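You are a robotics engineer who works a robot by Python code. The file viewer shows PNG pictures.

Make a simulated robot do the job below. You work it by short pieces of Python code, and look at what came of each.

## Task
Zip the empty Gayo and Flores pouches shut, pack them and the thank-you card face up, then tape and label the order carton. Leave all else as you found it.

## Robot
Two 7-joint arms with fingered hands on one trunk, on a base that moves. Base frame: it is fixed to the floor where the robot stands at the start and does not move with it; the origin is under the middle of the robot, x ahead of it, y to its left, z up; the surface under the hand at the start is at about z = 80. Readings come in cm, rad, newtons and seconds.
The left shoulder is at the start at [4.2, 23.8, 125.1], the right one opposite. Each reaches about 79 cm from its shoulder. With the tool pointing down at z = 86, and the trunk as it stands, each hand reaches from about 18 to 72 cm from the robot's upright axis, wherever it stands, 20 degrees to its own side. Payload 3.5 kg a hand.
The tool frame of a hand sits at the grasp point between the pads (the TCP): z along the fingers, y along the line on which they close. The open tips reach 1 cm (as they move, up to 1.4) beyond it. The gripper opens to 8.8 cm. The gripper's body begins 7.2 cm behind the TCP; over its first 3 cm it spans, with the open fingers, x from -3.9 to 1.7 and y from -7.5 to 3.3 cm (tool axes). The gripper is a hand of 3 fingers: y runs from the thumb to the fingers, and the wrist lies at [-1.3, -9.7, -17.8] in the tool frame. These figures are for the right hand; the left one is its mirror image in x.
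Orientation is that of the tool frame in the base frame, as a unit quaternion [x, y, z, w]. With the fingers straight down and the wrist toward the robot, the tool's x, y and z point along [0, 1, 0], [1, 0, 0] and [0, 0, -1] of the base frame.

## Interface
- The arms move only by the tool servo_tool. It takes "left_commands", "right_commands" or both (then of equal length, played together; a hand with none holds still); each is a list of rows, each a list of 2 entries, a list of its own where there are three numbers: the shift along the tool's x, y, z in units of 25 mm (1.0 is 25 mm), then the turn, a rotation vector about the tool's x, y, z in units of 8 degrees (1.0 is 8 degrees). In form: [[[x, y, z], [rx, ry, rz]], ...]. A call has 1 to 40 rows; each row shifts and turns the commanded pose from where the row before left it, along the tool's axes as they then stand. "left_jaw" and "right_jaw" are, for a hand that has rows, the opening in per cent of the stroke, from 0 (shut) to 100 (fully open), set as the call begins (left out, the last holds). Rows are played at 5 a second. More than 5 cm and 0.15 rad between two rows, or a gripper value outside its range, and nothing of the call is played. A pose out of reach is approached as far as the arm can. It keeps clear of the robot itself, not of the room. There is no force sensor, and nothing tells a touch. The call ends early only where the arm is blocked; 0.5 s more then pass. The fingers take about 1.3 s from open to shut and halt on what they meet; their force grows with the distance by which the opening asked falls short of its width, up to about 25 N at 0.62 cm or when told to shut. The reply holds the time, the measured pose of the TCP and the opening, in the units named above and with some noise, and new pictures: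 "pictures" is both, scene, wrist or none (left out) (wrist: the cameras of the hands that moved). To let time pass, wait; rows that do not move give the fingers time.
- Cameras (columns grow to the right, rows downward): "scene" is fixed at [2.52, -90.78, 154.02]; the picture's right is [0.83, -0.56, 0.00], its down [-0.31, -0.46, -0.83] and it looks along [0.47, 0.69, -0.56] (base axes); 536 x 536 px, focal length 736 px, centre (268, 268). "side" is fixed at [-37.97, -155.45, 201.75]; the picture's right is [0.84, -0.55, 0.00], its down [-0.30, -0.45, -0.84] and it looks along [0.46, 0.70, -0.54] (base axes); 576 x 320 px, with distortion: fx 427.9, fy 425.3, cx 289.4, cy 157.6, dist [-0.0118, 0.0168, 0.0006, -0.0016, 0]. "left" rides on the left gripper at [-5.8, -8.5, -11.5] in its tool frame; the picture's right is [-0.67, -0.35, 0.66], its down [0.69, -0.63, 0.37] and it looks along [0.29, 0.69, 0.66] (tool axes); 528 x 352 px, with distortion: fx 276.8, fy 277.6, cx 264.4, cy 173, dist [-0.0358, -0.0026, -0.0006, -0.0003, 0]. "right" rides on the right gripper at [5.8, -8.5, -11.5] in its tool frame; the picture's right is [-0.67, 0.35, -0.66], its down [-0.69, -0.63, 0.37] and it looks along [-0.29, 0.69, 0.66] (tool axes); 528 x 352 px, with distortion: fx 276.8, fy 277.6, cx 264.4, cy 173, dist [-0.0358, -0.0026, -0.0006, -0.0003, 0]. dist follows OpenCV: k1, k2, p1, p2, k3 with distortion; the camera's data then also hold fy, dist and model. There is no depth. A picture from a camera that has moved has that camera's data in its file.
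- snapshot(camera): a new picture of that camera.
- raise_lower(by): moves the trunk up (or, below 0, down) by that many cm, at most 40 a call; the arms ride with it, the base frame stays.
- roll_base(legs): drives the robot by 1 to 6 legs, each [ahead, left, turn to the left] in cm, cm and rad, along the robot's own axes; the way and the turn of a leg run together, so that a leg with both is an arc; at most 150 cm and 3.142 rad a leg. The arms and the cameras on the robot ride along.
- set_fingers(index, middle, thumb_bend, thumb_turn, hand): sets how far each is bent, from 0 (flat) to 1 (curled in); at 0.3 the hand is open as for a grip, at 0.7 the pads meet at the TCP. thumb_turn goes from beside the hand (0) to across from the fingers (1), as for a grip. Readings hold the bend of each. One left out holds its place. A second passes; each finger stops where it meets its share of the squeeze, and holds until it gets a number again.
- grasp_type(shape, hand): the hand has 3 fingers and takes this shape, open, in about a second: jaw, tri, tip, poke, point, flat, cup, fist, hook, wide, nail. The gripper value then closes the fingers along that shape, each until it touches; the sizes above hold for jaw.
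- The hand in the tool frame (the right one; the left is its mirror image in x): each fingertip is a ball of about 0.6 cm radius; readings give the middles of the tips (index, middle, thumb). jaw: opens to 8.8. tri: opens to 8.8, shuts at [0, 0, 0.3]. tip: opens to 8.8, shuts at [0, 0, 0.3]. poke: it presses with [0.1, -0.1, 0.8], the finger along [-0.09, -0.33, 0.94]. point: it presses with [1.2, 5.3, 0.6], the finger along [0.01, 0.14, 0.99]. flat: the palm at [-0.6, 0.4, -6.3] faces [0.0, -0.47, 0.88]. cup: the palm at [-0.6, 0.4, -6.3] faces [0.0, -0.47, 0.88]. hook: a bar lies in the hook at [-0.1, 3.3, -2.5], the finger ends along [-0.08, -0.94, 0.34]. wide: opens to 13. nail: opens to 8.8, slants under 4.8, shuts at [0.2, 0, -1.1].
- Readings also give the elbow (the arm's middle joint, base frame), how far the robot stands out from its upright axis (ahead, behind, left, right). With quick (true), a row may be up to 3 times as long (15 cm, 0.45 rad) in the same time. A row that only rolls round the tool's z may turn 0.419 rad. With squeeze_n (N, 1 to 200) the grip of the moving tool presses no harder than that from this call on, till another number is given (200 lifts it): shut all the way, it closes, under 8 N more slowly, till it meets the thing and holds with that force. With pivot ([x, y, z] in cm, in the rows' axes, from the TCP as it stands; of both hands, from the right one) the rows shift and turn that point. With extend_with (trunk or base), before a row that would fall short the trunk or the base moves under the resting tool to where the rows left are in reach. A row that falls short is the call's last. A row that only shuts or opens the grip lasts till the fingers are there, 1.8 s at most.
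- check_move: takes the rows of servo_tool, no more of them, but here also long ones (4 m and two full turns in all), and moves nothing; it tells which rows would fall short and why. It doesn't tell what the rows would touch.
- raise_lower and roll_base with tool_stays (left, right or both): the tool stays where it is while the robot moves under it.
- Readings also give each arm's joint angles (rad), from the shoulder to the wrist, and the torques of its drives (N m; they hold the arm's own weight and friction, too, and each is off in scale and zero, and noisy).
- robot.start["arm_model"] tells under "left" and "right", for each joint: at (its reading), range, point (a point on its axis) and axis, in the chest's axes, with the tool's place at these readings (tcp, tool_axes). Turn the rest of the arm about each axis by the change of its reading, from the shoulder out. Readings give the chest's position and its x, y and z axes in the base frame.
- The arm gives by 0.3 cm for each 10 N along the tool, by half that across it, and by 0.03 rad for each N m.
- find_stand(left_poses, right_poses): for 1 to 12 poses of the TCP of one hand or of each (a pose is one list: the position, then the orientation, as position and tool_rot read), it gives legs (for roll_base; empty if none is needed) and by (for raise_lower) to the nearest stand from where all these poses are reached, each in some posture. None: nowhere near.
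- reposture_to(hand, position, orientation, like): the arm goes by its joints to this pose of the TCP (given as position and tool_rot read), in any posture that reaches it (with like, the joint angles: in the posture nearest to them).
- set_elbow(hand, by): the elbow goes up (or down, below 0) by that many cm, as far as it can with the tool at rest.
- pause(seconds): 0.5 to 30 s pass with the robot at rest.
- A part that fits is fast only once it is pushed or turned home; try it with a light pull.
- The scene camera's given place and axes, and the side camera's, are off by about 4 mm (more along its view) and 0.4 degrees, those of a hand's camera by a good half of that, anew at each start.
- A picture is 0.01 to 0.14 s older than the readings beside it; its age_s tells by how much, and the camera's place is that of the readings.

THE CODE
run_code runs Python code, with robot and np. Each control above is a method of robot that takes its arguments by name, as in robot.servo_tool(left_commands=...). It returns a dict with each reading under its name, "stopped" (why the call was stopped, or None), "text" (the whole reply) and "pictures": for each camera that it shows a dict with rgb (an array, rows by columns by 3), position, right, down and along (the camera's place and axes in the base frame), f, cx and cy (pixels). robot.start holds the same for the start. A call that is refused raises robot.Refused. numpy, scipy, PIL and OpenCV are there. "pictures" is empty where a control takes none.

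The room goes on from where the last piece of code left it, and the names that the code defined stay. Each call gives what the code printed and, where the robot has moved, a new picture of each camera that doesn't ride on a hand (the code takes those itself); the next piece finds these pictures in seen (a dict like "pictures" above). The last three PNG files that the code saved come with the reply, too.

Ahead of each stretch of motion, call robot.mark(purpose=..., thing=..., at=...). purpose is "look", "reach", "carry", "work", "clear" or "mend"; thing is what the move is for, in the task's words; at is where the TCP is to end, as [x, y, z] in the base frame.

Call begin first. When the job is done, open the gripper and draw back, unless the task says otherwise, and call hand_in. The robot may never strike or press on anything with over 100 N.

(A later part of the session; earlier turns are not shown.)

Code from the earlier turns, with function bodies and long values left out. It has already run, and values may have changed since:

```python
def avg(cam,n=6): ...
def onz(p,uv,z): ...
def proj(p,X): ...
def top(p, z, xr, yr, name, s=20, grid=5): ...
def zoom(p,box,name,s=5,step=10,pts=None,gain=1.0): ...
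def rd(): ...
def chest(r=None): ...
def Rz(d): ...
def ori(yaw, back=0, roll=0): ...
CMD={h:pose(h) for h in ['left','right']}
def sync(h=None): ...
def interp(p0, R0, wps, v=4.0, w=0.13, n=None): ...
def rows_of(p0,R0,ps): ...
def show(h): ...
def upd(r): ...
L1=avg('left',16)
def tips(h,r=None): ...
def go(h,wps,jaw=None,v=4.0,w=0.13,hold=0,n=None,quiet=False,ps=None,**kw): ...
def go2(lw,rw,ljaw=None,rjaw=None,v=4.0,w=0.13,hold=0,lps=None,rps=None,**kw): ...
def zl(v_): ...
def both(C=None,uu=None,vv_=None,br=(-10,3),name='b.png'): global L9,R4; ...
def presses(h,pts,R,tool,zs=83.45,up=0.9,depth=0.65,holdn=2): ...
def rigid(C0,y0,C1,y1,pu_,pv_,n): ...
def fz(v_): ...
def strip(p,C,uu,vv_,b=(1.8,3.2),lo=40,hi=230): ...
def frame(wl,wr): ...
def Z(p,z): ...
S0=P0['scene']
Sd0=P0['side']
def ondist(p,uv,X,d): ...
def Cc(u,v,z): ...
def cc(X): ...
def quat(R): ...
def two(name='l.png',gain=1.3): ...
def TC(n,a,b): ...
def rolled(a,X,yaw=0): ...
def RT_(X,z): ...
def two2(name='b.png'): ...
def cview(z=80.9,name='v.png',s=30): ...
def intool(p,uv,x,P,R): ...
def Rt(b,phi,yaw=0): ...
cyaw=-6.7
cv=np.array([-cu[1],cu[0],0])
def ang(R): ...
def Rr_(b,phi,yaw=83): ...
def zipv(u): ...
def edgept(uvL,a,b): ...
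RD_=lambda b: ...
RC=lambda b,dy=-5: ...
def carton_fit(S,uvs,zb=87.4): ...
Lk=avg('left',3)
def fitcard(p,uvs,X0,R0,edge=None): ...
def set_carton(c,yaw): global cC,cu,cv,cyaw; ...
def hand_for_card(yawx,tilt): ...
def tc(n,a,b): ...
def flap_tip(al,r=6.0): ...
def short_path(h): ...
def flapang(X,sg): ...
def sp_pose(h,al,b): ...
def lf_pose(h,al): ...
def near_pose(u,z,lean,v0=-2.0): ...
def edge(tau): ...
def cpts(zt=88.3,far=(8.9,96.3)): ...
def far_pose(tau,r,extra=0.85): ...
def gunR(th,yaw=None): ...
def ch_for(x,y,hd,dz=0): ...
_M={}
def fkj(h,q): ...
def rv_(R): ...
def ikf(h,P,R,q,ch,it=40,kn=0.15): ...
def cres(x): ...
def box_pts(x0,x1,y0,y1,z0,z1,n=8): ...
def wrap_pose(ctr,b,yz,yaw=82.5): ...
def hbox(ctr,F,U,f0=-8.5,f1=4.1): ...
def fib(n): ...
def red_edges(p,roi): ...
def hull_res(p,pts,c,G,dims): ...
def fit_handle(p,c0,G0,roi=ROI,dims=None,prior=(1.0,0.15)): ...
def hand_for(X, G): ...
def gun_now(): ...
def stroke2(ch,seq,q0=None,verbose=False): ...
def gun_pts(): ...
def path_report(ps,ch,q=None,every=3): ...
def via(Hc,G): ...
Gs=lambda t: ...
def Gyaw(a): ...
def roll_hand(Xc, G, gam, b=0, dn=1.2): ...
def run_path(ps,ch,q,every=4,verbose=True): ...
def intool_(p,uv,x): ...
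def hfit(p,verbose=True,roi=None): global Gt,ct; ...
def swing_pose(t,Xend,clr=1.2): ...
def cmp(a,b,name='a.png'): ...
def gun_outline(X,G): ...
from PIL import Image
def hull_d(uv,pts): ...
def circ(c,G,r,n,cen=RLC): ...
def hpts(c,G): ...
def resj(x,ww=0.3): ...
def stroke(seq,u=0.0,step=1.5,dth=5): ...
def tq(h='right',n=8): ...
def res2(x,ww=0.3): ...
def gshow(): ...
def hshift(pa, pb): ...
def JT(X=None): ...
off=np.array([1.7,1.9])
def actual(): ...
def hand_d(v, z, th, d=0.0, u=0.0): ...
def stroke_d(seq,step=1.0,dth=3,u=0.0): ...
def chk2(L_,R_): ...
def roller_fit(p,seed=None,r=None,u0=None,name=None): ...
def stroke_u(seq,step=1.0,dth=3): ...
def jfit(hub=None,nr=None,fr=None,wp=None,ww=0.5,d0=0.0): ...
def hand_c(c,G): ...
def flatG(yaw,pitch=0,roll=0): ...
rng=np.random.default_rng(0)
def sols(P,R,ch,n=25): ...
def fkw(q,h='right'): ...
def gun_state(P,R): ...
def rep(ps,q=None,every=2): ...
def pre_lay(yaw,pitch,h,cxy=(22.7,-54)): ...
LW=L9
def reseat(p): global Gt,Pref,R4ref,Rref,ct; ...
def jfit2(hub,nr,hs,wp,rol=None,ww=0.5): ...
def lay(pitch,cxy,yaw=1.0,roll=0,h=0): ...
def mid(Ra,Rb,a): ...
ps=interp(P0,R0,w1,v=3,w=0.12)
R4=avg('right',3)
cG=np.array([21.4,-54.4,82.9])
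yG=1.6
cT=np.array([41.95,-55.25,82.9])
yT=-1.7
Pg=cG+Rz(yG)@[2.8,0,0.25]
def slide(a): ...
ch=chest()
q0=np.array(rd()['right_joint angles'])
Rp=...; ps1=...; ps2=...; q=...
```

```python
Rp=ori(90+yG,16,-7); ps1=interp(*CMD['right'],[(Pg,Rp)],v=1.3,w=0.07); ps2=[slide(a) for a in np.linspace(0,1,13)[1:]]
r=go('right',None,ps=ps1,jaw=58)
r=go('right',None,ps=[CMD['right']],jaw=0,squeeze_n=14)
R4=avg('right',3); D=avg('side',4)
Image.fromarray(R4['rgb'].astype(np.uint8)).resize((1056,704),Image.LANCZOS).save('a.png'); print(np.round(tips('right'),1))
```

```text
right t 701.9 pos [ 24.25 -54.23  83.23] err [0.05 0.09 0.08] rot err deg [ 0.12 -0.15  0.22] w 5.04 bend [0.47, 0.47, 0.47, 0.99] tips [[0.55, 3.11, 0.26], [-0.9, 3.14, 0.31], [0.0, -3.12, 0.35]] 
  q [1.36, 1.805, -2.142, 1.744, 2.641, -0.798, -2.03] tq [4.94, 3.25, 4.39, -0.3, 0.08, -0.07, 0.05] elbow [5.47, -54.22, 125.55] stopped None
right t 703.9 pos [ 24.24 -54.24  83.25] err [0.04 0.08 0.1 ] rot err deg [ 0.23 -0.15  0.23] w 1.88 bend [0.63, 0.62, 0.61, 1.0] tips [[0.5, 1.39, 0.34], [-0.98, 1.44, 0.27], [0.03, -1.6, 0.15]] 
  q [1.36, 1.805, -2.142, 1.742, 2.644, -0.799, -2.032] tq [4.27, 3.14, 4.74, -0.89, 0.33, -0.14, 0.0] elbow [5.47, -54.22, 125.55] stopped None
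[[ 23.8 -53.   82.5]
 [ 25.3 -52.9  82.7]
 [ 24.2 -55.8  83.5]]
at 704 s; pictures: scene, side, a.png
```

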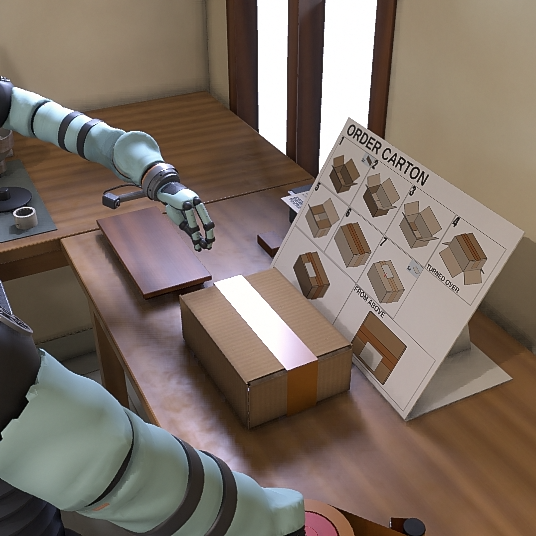

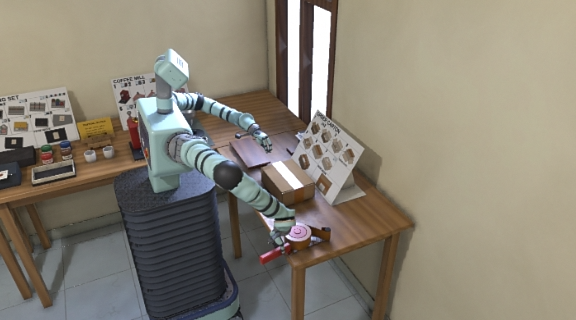

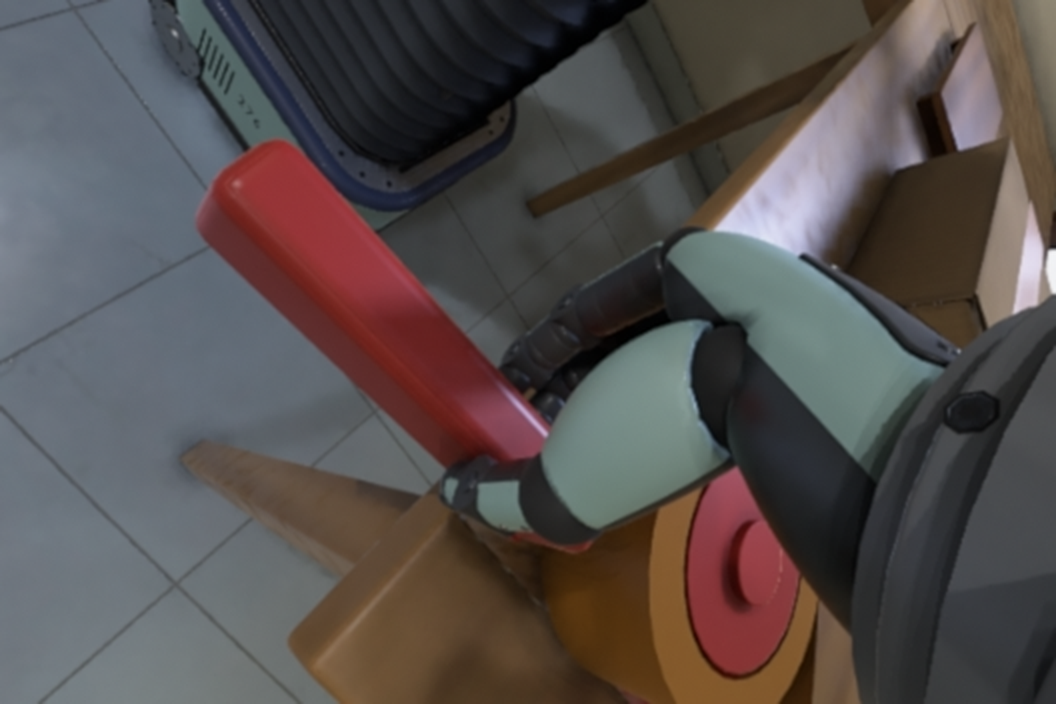

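```python
robot.mark(purpose='carry',thing='tape gun',at=list(map(float,ps2[-1][0])))
r=go('right',None,ps=ps2)
S=avg('scene',5); R4=avg('right',3); D=avg('side',4)
a=np.array(zoom(S0,(340,400,536,536),None,s=4,step=20)); b=np.array(zoom(S,(340,400,536,536),None,s=4,step=20))
Image.fromarray(np.hstack([a,b])).save('a.png')
a=np.array(zoom(Sd0,(280,180,400,280),None,s=6,step=20)); b=np.array(zoom(D,(280,180,400,280),None,s=6,step=20))
Image.fromarray(np.hstack([a,b])).save('b.png')
```

```text
right t 706.8 pos [ 44.85 -55.09  83.36] err [0.1  0.24 0.11] rot err deg [0.43 0.32 0.35] w 1.82 bend [0.64, 0.63, 0.61, 1.0] tips [[0.4, 1.38, 0.24], [-0.92, 1.39, 0.33], [0.03, -1.6, 0.15]] 
  q [1.101, 1.25, -1.457, 0.965, 2.635, -1.307, -1.637] tq [10.33, 6.16, 5.84, -0.6, 0.3, 0.12, 0.0] elbow [18.62, -50.68, 115.44] stopped None
at 707 s; pictures: scene, side, a.png, b.png
```

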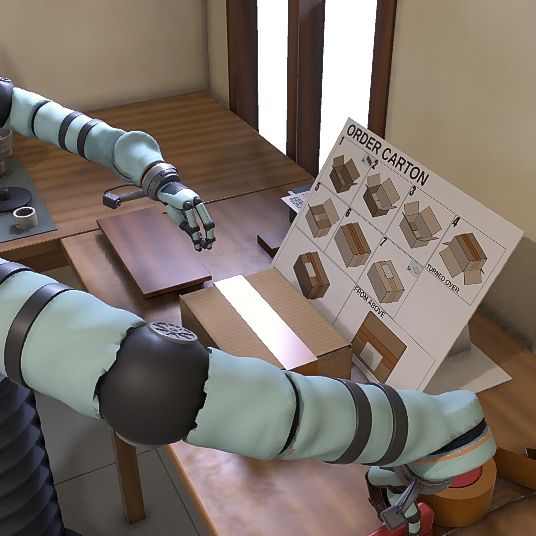

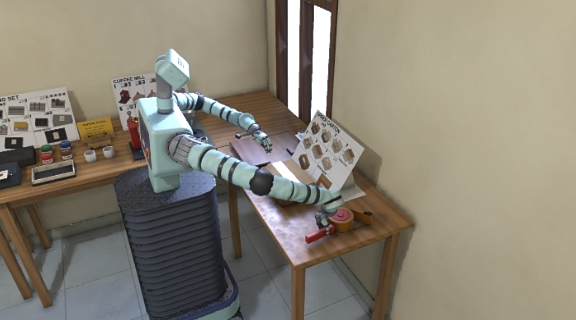

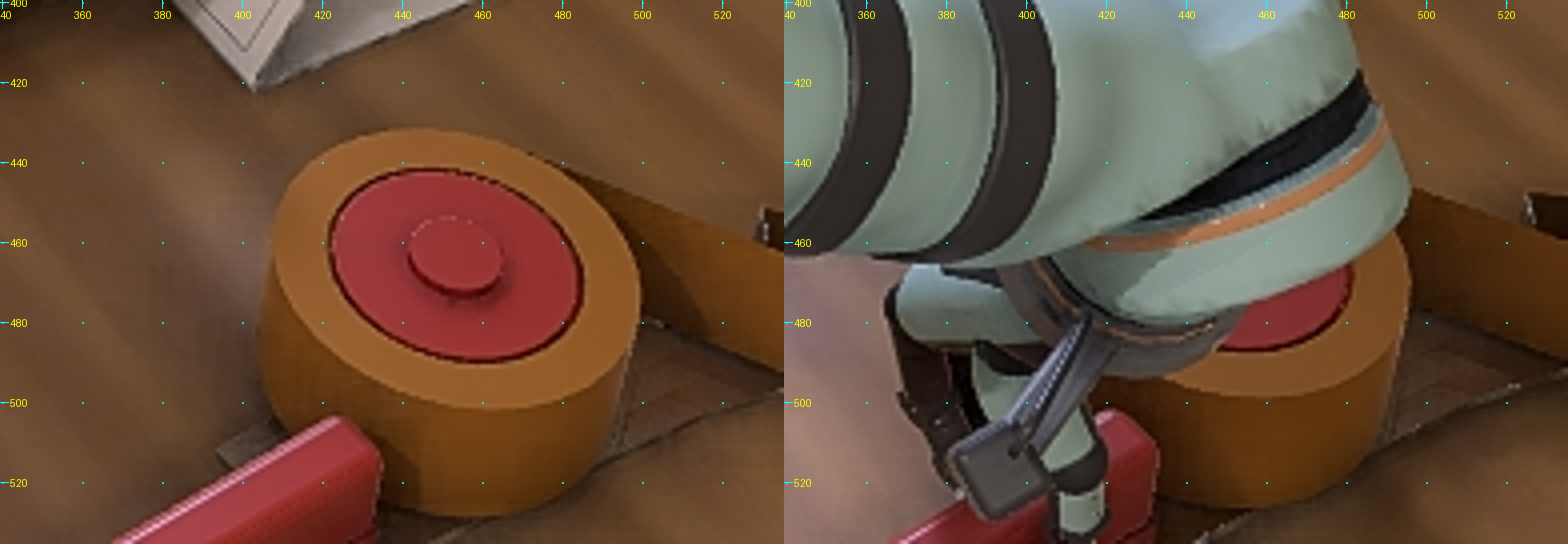

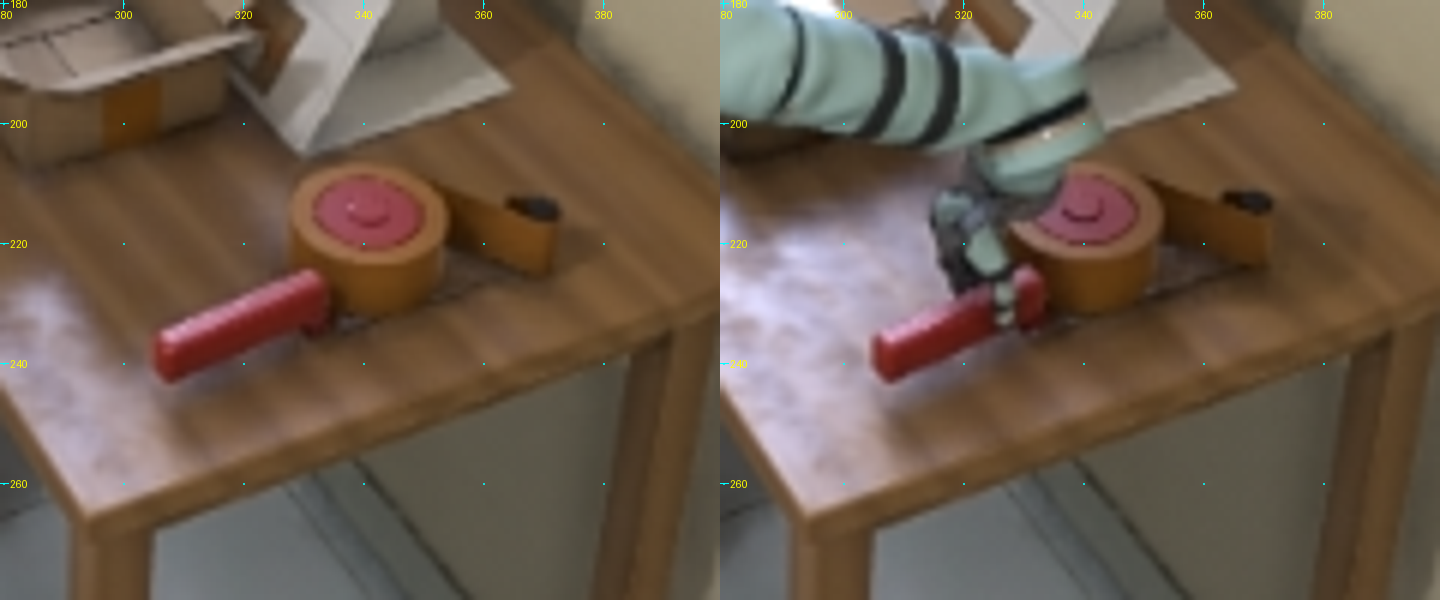

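```python
print('left wall by left cam',[np.round(cc(onz(LW,px,80)),2) for px in ((478,226),(312,303))],'tape bottom',[np.round(cc(onz(LW,px,80)),2) for px in ((407.5,265),(359.5,287.5))])
print('right wall by scene',[np.round(cc(onz(S0_:=S,np.array(px)-off,80)),2) for px in ((248,428.3),(349,389.7))])
TIPL=np.array([0.2,-0.2,0.15]); TIPR=np.array([-0.2,-0.2,0.15])
def tipL(v,z,b,u=0.0): R_=ori(cyaw-80,b); return (Cc(u,v,z)-R_@TIPL,R_)
def tipR(v,z,b,u=0.0): R_=ori(cyaw+80,b); return (Cc(u,v,z)-R_@TIPR,R_)
P0,R0=CMD['right']
wR=[(P0+[-0.5,0,0.3],R0,0.3),(P0+[-1.5,0.5,6.5],R0),(np.array([45.5,-41,94]),mid(R0,tipR(0,0,-35)[1],0.5)),tipR(-6,91.5,-35)]
psR=interp(P0,R0,wR,v=3.2,w=0.11)
rubR=[tipR(-6,88.6,-35),tipR(-10.7,88.6,-38),tipR(-11.6,88.1,-41),tipR(-11.55,87,-43),tipR(-11.55,84,-43)]
psR2=interp(*psR[-1],rubR,v=1.0)
q=np.array(rd()['right_joint angles']); print(len(psR)); run_path(psR+psR2,chest(),q,every=4)
print(robot.check_move(right_commands=rows_of(P0,R0,psR+psR2))['text'].split('\n')[0][:300])
```

```text
left wall by left cam [array([-7.56, 10.89, 80.  ]), array([ 9.1, 10.8, 80. ])] tape bottom [array([-1.77, 11.41, 80.  ]), array([ 3.04, 11.49, 80.  ])]
right wall by scene [array([ -8.09, -11.12,  80.  ]), array([  8.26, -11.36,  80.  ])]
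14
0 e 0.0 m 0.28 [ 1.06  1.25 -1.39  0.98  2.59 -1.32 -1.61] el [ 18. -51. 115.] wr [ 43. -60. 103.] cam [ 37. -60.  96.]
4 e 0.0 m 0.27 [ 1.03  1.4  -1.18  1.23  2.59 -1.44 -1.38] el [ 15. -53. 118.] wr [ 42. -58. 110.] cam [ 36. -58. 103.]
8 e 0.0 m 0.13 [ 0.86  1.32 -0.85  1.36  2.73 -1.45 -1.17] el [ 15. -53. 115.] wr [ 43. -53. 110.] cam [ 37. -50. 103.]
12 e 0.0 m 0.24 [ 0.65  0.99 -0.53  1.41  2.62 -1.34 -1.05] el [ 16. -49. 105.] wr [ 45. -46. 103.] cam [ 39. -40.  98.]
16 e 0.0 m 0.37 [ 0.57  0.77 -0.37  1.33  2.49 -1.42 -1.03] el [ 16. -45. 100.] wr [ 45. -44.  98.] cam [ 40. -37.  93.]
20 e 0.0 m 0.33 [ 0.54  0.71 -0.19  1.22  2.53 -1.64 -1.  ] el [ 16. -44.  98.] wr [ 45. -48.  97.] cam [ 39. -41.  93.]
24 e 0.0 m 0.31 [ 0.54  0.61 -0.03  1.08  2.55 -1.84 -0.98] el [ 17. -42.  97.] wr [ 44. -50.  95.] cam [ 39. -43.  91.]
28 e 0.0 m 0.38 [ 0.57  0.51  0.09  0.92  2.48 -1.97 -1.03] el [ 18. -40.  96.] wr [ 44. -50.  91.] cam [ 39. -43.  87.]
every row is in reach
at 707 s; pictures: scene, side
```

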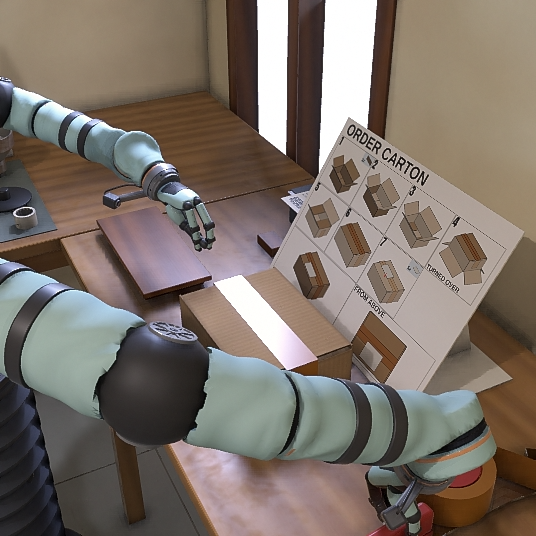

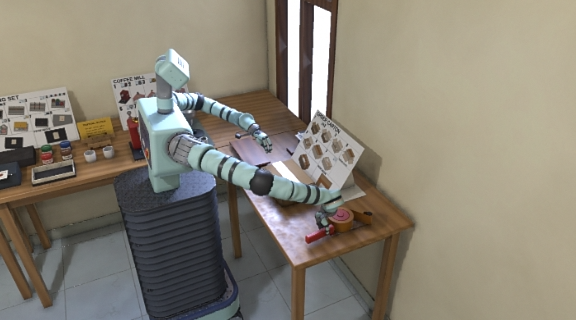

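```python
robot.mark(purpose='clear',thing='tape gun',at=list(map(float,P0+[-1.5,0.5,6.5])))
ps=interp(P0,R0,[(P0+[0,0,0.05],R0),(P0+[-0.2,0,0.2],R0),(P0+[-0.6,0.1,2.5],R0),(P0+[-1.5,0.5,6.5],R0)],v=3)
r=go('right',None,ps=ps,jaw=55,squeeze_n=200)
psR=interp(*CMD['right'],wR[2:],v=3.2,w=0.11); n=len(psR)
psL=interp(*CMD['left'],[tipL(6.2,91.5,-35)],n=n)
print(chk2(psL,psR))
robot.mark(purpose='reach',thing='tape on the order carton',at=list(map(float,psR[-1][0])))
r=go2(None,None,lps=psL,rps=psR,rjaw=0)
print(np.round(cc(tips('left')),2),np.round(cc(tips('right')),2))
S=avg('scene',4); R4=avg('right',3); L9=avg('left',3)
Image.fromarray(np.vstack([R4['rgb'],L9['rgb']]).astype(np.uint8)).resize((792,1056),Image.LANCZOS).save('a.png')
```

```text
right t 709.5 pos [ 43.45 -54.8   89.83] err [0.2  0.03 0.08] rot err deg [-0.04 -0.04  0.25] w 4.74 bend [0.48, 0.48, 0.48, 1.0] tips [[0.47, 2.96, 0.31], [-0.89, 3.03, 0.22], [0.06, -3.09, 0.28]] 
  q [1.11, 1.424, -1.326, 1.204, 2.562, -1.388, -1.456] tq [9.23, 5.46, 6.58, -0.6, 0.33, -0.04, -0.03] elbow [15.22, -52.82, 119.29] stopped None
['every row is in reach']
left t 712.1 pos [ 50.17 -13.71  92.03] err [0.17 0.16 0.29] rot err deg [ 0.06 -0.32  0.11] w 0.02 bend [0.74, 0.71, 0.74, 1.0] tips [[-0.33, -0.62, -0.02], [0.94, 0.27, 0.38], [0.1, 0.6, -0.22]] 
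  q [1.1, 0.632, -1.194, 1.513, -1.068, 0.382, 1.965] tq [12.22, 4.16, 5.64, 2.16, 0.12, -0.11, 0.0] elbow [37.3, 30.05, 106.23] stopped None
right t 712.1 pos [ 48.8  -25.65  91.79] err [0.01 0.13 0.05] rot err deg [-0.08  0.16  0.06] w 0.02 bend [0.72, 0.72, 0.71, 1.0] tips [[0.55, -0.05, 0.2], [-0.88, 0.01, 0.18], [-0.09, 0.24, 0.05]] 
  q [0.623, 0.908, -0.508, 1.417, 2.604, -1.285, -1.059] tq [9.57, 4.7, 6.75, 3.1, 0.71, 0.13, 0.01] elbow [16.32, -47.27, 103.03] stopped None
[[-0.45  6.72 91.69]
 [ 0.97  6.   91.88]
 [ 0.13  5.92 92.55]] [[-0.72 -5.59 91.6 ]
 [ 0.7  -5.8  91.65]
 [-0.06 -5.55 91.89]]
at 713 s; pictures: scene, side, a.png
```

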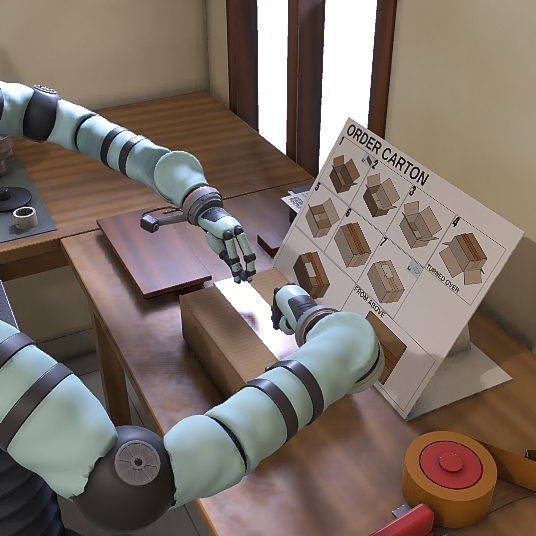

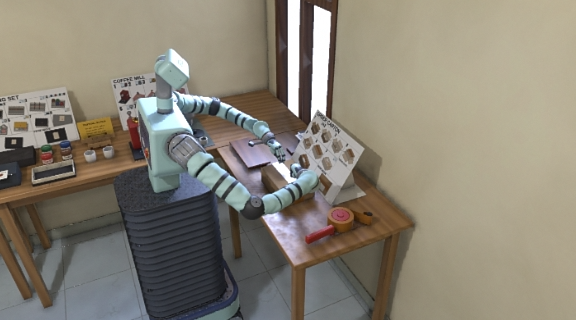

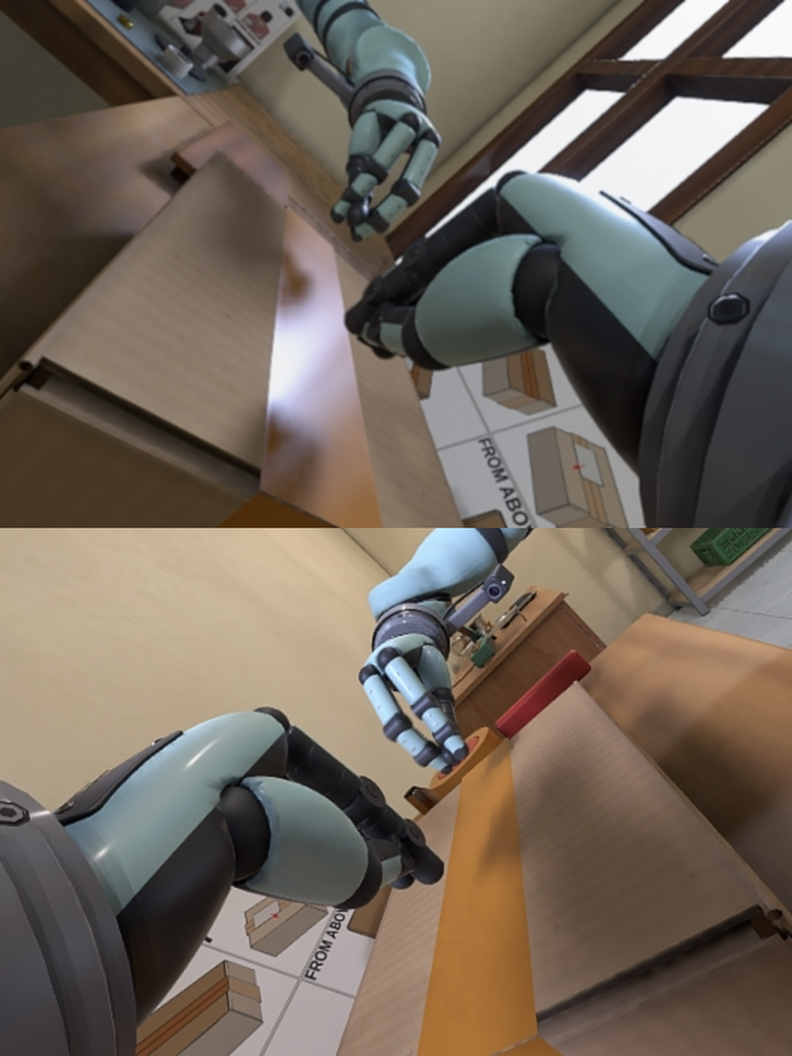

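```python
TR_=[(6.2,90,-35),(6.2,89.0,-35),(6.4,88.65,-35),(7.6,88.65,-36),(8.8,88.65,-37),(10,88.65,-38),(11.0,88.6,-39),(11.8,88.25,-40),(12.1,87.5,-41),(12.1,86.6,-41),(12.1,85.7,-41),(12.1,84.8,-41),(12.1,84.3,-41)]
psL=[tipL(v,z,b) for v,z,b in TR_]; psR=[tipR(-(v-0.2),z,max(b,-39)) for v,z,b in TR_]
print(chk2(psL,psR))
P_,R_=psL[-1]; print('left body',np.round(P_+np.array([[3.9,-7.5,-7.2],[-1.7,-7.5,-7.2],[0,-7.5,-10.2],[-5.8,-8.5,-11.5]])@R_.T,1))
robot.mark(purpose='work',thing='tape on the order carton',at=list(map(float,psL[-1][0])))
r=go2(None,None,lps=psL,rps=psR)
print(np.round(cc(tips('left')),2),np.round(cc(tips('right')),2))
S=avg('scene',4); R4=avg('right',3); L9=avg('left',3)
Image.fromarray(np.vstack([R4['rgb'],L9['rgb']]).astype(np.uint8)).resize((792,1056),Image.LANCZOS).save('a.png')
```

```text
['every row is in reach']
left body [[53.7  2.7 85.1]
 [48.1  2.3 85.1]
 [49.7  4.3 87.3]
 [43.8  5.5 87.6]]
STOPPED stopped in row 12 (right hand): the arm was blocked; the commanded pose is now the measured one []
left t 718.1 pos [50.91 -7.31 88.22] err [0.31 0.66 3.68] rot err deg [-1.56 -1.14  0.12] w 0.02 bend [0.73, 0.68, 0.71, 1.0] tips [[-0.54, -0.52, 0.09], [1.03, 0.74, 0.36], [0.23, 0.17, -0.05]] 
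  q [0.791, 0.63, -0.911, 1.435, -0.951, 0.646, 1.445] tq [7.36, 4.67, 0.51, -0.57, -1.08, -0.59, -0.07] elbow [31.83, 33.33, 100.28] stopped stopped in row 12 (right hand): the arm was blocked; the commanded pose is now the measured one
right t 718.1 pos [ 48.48 -31.8   88.98] err [ 0.29 -0.13  4.44] rot err deg [ 2.26 -1.85  0.13] w 0.02 bend [0.71, 0.62, 0.7, 1.0] tips [[0.52, -0.13, 0.2], [-0.99, 1.01, 0.78], [-0.38, 0.04, 0.08]] 
  q [0.565, 0.726, -0.188, 1.084, 2.672, -1.733, -1.077] tq [4.17, 4.92, -0.2, 0.22, -3.55, -0.73, -0.02] elbow [16.44, -44.39, 99.19] stopped stopped in row 12 (right hand): the arm was blocked; the commanded pose is now the measured one
[[-0.53 12.93 87.79]
 [ 1.2  12.11 88.47]
 [ 0.3  12.65 88.38]] [[ -0.39 -11.78  88.73]
 [  1.3  -10.82  89.09]
 [  0.5  -11.89  88.95]]
at 719 s; pictures: scene, side, a.png
```

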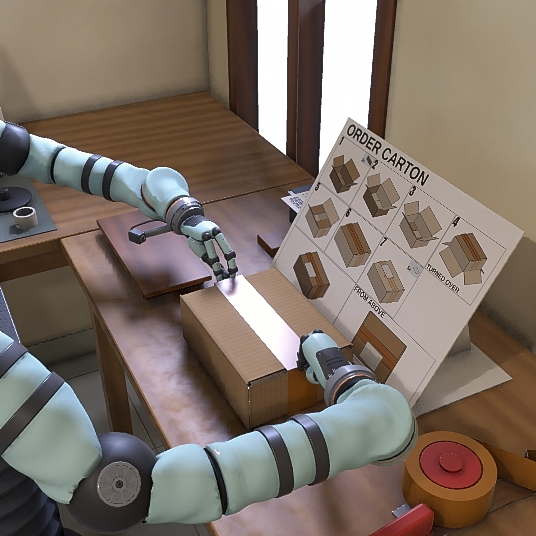

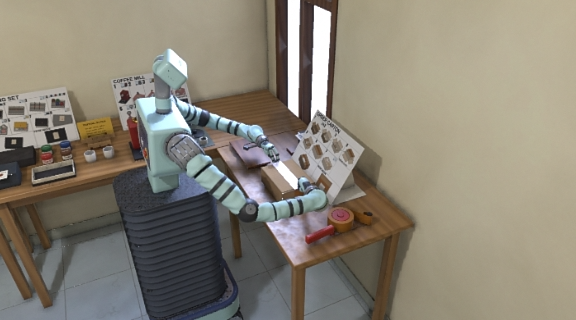

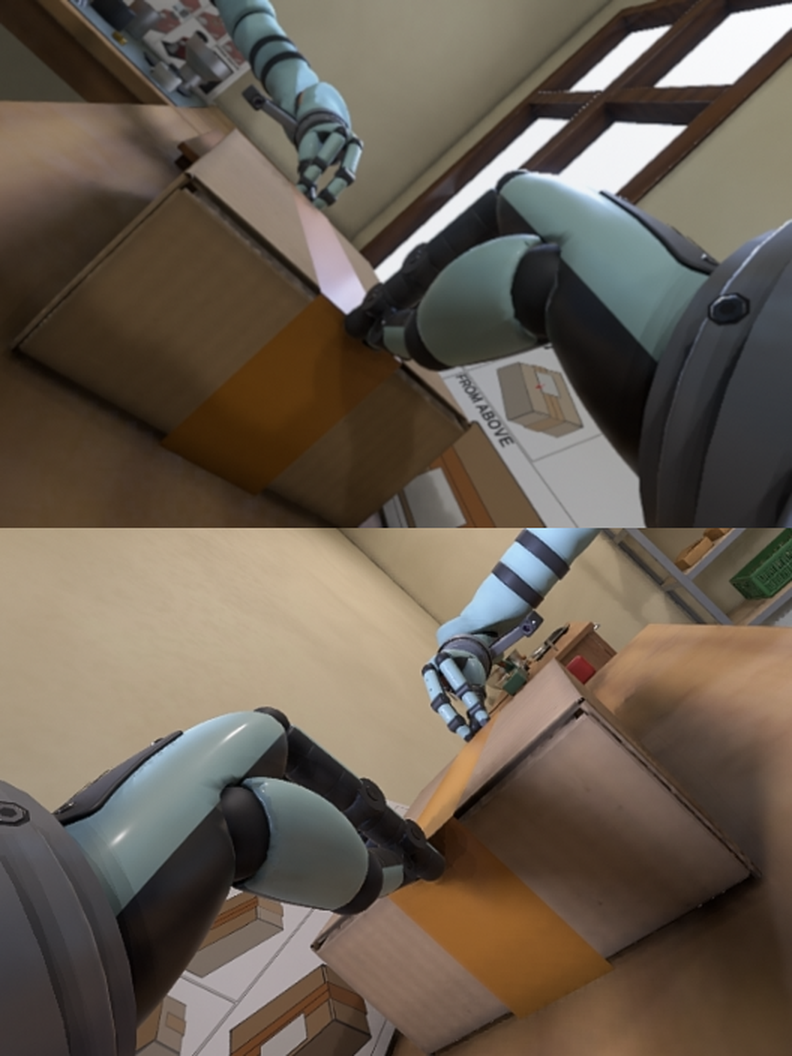

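```python
sync(); 
Pl_,Rl_=CMD['left']; Pr_,Rr_=CMD['right']
TR_=[(13.6,89.3),(13.7,88.0),(13.4,86.8),(12.7,86.8),(12.25,86.8),(12.25,86.8)]
psL=[(Pl_+cv*0.2+[0,0,0.7],Rl_)]+[tipL(v,z,-41) for v,z in TR_]; psR=[(Pr_-cv*0.2+[0,0,0.6],Rr_)]+[tipR(-(v-0.25),z,-39) for v,z in TR_]
print(chk2(psL,psR))
robot.mark(purpose='mend',thing='tape on the order carton',at=list(map(float,psL[-1][0])))
r=go2(None,None,lps=psL,rps=psR)
print(np.round(cc(tips('left')),2),np.round(cc(tips('right')),2))
S=avg('scene',4); R4=avg('right',3); L9=avg('left',3)
Image.fromarray(np.vstack([R4['rgb'],L9['rgb']]).astype(np.uint8)).resize((792,1056),Image.LANCZOS).save('a.png')
zoom(S,(160,230,400,450),'b.png',s=4,gain=1.3)
```

```text
['every row is in reach']
left t 723.1 pos [51.   -7.48 86.99] err [ 0.39  0.34 -0.05] rot err deg [-0.16  0.28  0.83] w 0.02 bend [0.72, 0.72, 0.7, 1.0] tips [[-0.33, -0.28, 0.15], [0.93, 0.0, 0.29], [0.15, -0.01, 0.12]] 
  q [0.799, 0.625, -0.942, 1.417, -0.955, 0.625, 1.473] tq [10.42, -4.27, 0.07, 6.04, 0.11, 1.09, 0.16] elbow [32.04, 32.79, 100.21] stopped None
right t 723.1 pos [ 48.2  -32.38  86.57] err [ 0.02 -0.61 -0.47] rot err deg [-0.33  0.58 -0.85] w 0.02 bend [0.72, 0.72, 0.7, 1.0] tips [[0.52, -0.13, 0.2], [-1.04, -0.17, 0.32], [-0.17, 0.03, 0.12]] 
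  q [0.548, 0.7, -0.162, 1.065, 2.592, -1.744, -1.063] tq [9.86, 0.32, 0.25, 6.89, 1.34, 0.28, 0.06] elbow [16.41, -43.82, 98.54] stopped None
[[-0.18 12.59 86.69]
 [ 1.11 12.53 86.77]
 [ 0.32 12.5  86.89]] [[ -0.62 -12.39  86.34]
 [  0.92 -12.64  86.21]
 [  0.08 -12.45  86.49]]
at 724 s; pictures: scene, side, a.png, b.png
```

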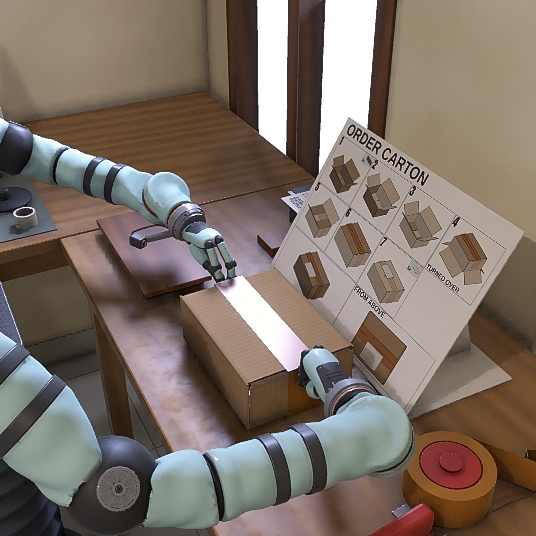

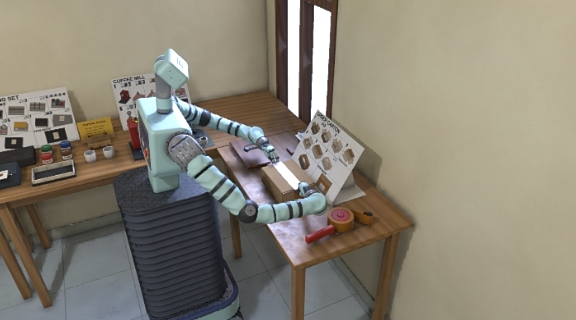

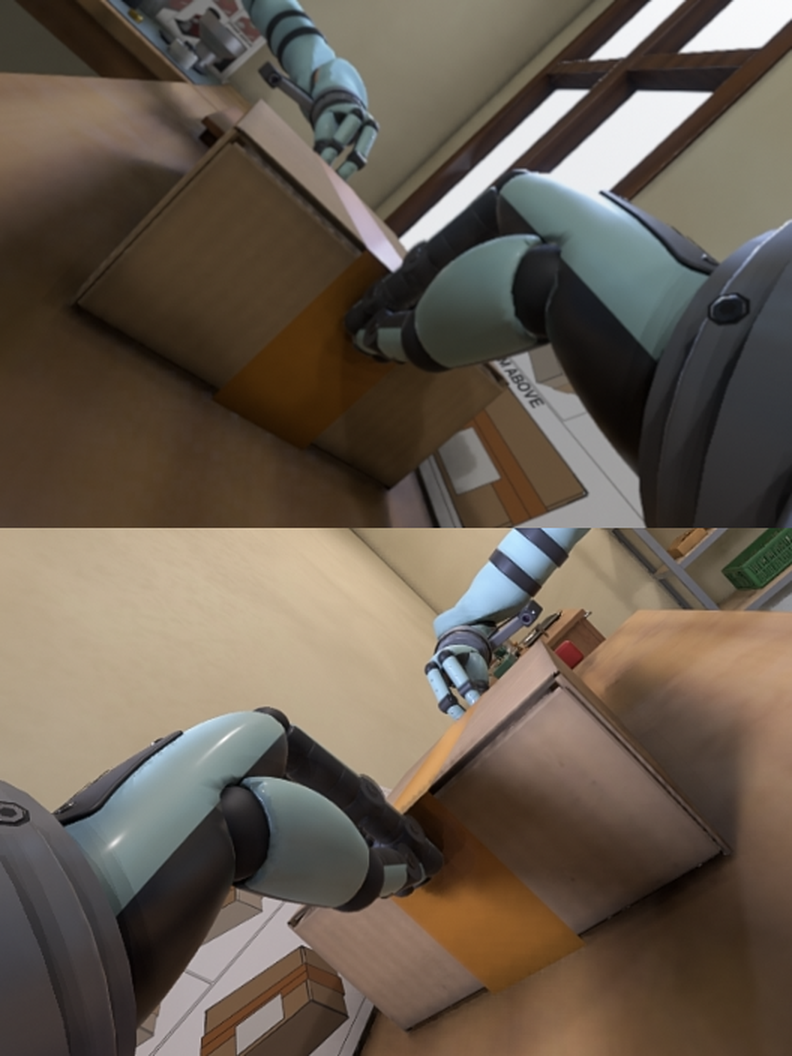

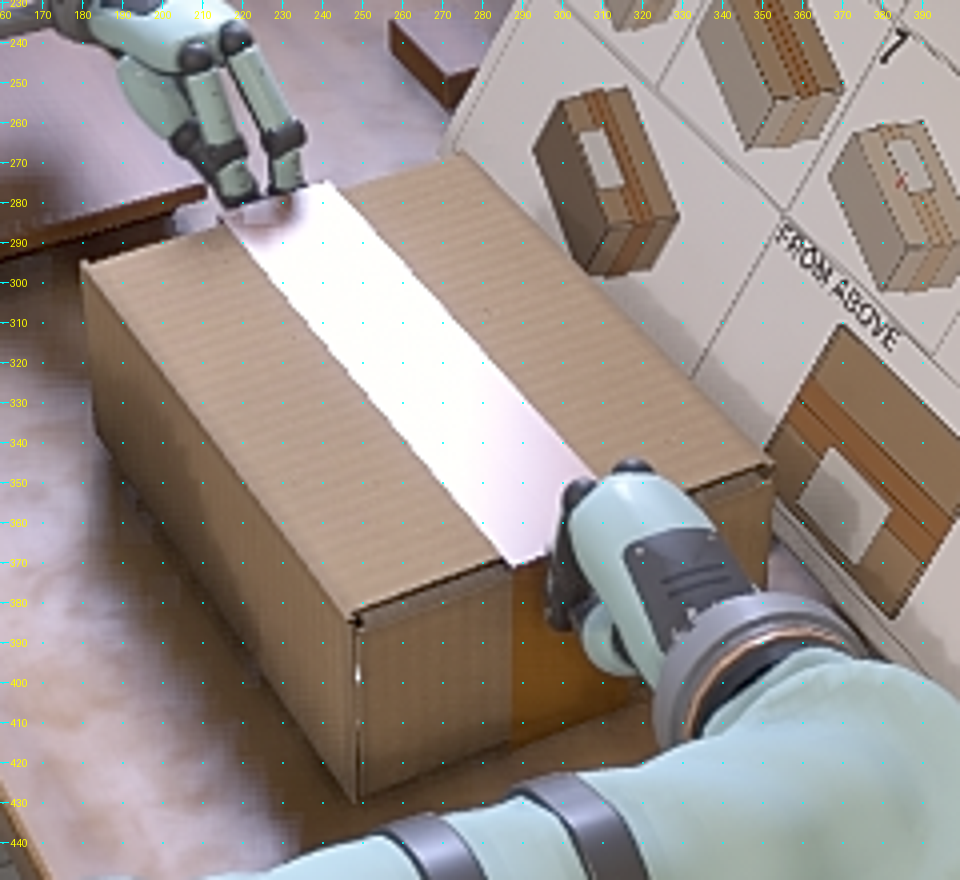

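```python
TR_=[(13.5,86.7),(13.7,85.4),(13.4,84.6),(12.9,84.6),(12.5,84.6),(12.5,84.6)]
psL=[tipL(v,z,-41) for v,z in TR_]; psR=[tipR(-(v-0.2),z+0.2,-39) for v,z in TR_]
print(chk2(psL,psR))
robot.mark(purpose='work',thing='tape on the order carton',at=list(map(float,psL[-1][0])))
r=go2(None,None,lps=psL,rps=psR)
print(np.round(cc(tips('left')),2),np.round(cc(tips('right')),2))
S=avg('scene',6); L9=avg('left',3)
zoom(S,(255,160,335,250),'a.png',s=10,gain=1.3)
for k in ('La','Lb','Lp','Lk','L1','L2','L3','L4','L5','L6','L7','L8','L10','L11'):
    p=globals()[k]; uv=proj(p,[77,7,87.3])[0]
    if 0<uv[0]<528 and 0<uv[1]<352: print(k,np.round(p['position']),np.round(uv))
```

```text
['every row is in reach']
left t 728.0 pos [50.84 -7.63 84.56] err [ 0.2  -0.06 -0.28] rot err deg [0.7  0.52 0.39] w 0.02 bend [0.72, 0.74, 0.72, 1.0] tips [[-0.48, -0.43, 0.11], [0.89, -0.49, -0.07], [0.19, 0.53, -0.13]] 
  q [0.78, 0.583, -0.944, 1.346, -0.951, 0.663, 1.395] tq [10.94, 0.92, 2.91, 4.89, 0.2, 0.2, 0.11] elbow [31.51, 31.91, 99.39] stopped None
right t 728.0 pos [ 48.12 -32.46  84.35] err [-0.03 -0.39 -0.69] rot err deg [-0.47  0.59 -0.48] w 0.02 bend [0.72, 0.72, 0.7, 1.0] tips [[0.52, -0.13, 0.2], [-0.92, 0.04, 0.28], [-0.23, 0.13, 0.06]] 
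  q [0.56, 0.668, -0.166, 0.983, 2.583, -1.772, -1.117] tq [9.42, 2.43, 2.18, 5.48, 1.0, 0.1, 0.07] elbow [16.93, -42.98, 98.39] stopped None
[[-0.5  12.54 84.2 ]
 [ 0.82 12.95 84.29]
 [ 0.27 12.1  85.  ]] [[ -0.69 -12.48  84.12]
 [  0.76 -12.56  84.15]
 [  0.07 -12.5   84.38]]
Lp [ 46. -14. 107.] [100.  30.]
Lk [59. 13. 99.] [419. 319.]
L1 [44.  9. 98.] [206.  38.]
at 729 s; pictures: scene, side, a.png
```

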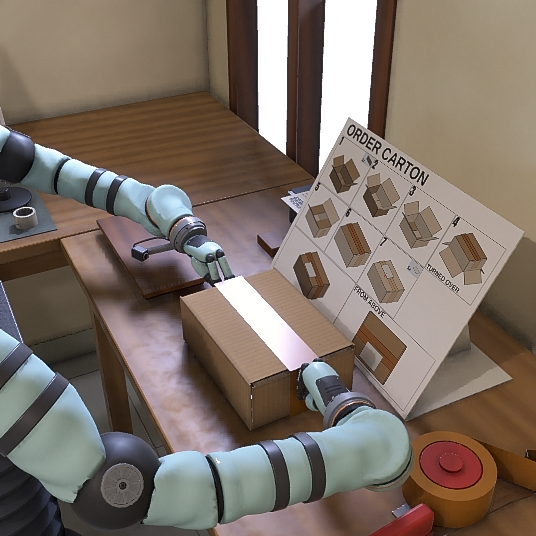

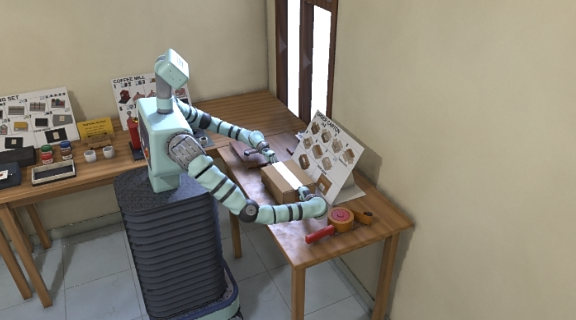

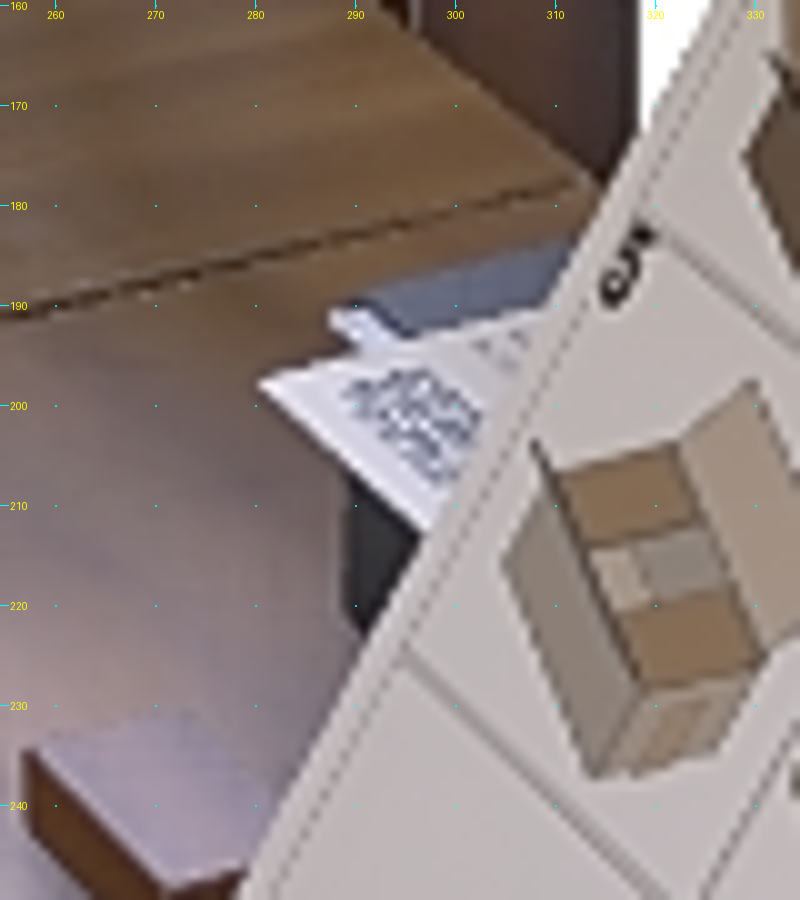

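```python
ch=chest(); cp,cR=ch; print(cp, [ (k,rd()[k]) for k in rd() if 'base' in k])
lo,hi=_M['left'][-2:]; qL0=np.array(rd()['left_joint angles'])
def solsL(P,R,ch,n=30):
    out=[]
    for k in range(n):
        q,e,m,pts=ikf('left',P,R,lo+(hi-lo)*(0.15+0.7*rng.random(7)),ch,it=80)
        if e<0.2 and not any(np.abs(q-o[0]).max()<0.6 for o in out): out.append((q,m,pts))
    return out
print(qL0)
for nm,P,R in (('pick65',[75.3,7.05,88.0],ori(172.7,65)),('pick75',[75.3,7.05,88.0],ori(172.7,75)),('place',Cc(-4.1,4.2,91),ori(cyaw+90,60))):
    for q,m,pts in solsL(np.array(P),R,ch): print(nm,np.round(q,2),'m %.2f'%m,'el',np.round(pts[3]),'wr',np.round(pts[5]))
Image.fromarray(Lk['rgb'].astype(np.uint8)).resize((1056,704),Image.LANCZOS).save('a.png')
zoom(L1,(130,0,330,130),'b.png',s=6,gain=1.3)
```

```text
[  1.98  -0.2  118.35] []
[ 0.78  0.58 -0.94  1.35 -0.95  0.66  1.4 ]
pick65 [ 1.42  0.48 -1.49  0.76 -2.11  1.    0.46] m 0.72 el [ 40.  22. 113.] wr [ 63.   7. 104.]
pick65 [ 1.34  0.46 -1.26  0.76  1.41 -1.1  -2.16] m 0.72 el [ 40.  23. 111.] wr [ 63.   7. 104.]
pick65 [ 1.16 -0.12  0.63  0.75  2.31  1.38 -0.4 ] m 0.28 el [ 35.  12. 105.] wr [ 63.   7. 104.]
pick65 [ 1.55 -0.25  1.87  0.76  1.57  0.99 -0.59] m 0.16 el [ 35.   7. 112.] wr [ 63.   7. 104.]
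pick75 [ 1.56 -0.35  1.95  0.95 -0.91 -0.76  2.76] m 0.06 el [ 34.   4. 111.] wr [ 61.   8. 102.]
pick75 [ 1.37  0.55 -1.5   0.95  1.2  -0.87 -1.88] m 0.91 el [ 40.  25. 112.] wr [ 61.   8. 102.]
pick75 [ 1.12 -0.28  0.88  0.94  2.25  1.13 -0.5 ] m 0.12 el [ 32.   9. 103.] wr [ 61.   8. 102.]
pick75 [ 1.44  0.55 -1.65  0.95 -2.29  0.8   0.88] m 0.57 el [ 40.  24. 114.] wr [ 61.   8. 102.]
pick75 [ 1.12  0.45 -0.89  0.94  0.91 -1.12 -2.08] m 0.85 el [ 38.  25. 106.] wr [ 61.   8. 102.]
pick75 [ 1.57 -0.35  1.96  0.95  1.84  0.75 -0.77] m 0.06 el [ 34.   4. 111.] wr [ 61.   8. 102.]
place [ 1.38  0.5  -1.34  1.57 -2.05  1.24 -0.57] m 0.81 el [ 40.  23. 112.] wr [ 46.  -5. 108.]
place [ 1.08  0.34 -0.92  1.56  1.64 -1.69 -2.97] m 0.03 el [ 37.  22. 104.] wr [ 46.  -5. 108.]
place [ 1.95  0.4  -2.1   1.56  2.37 -0.5   2.79] m 0.21 el [ 40.  16. 127.] wr [ 46.  -5. 108.]
place [ 0.69 -0.38 -0.09  1.54  2.27  2.52 -2.03] m 0.02 el [23.  8. 96.] wr [ 46.  -5. 108.]
at 729 s; pictures: a.png, b.png
```

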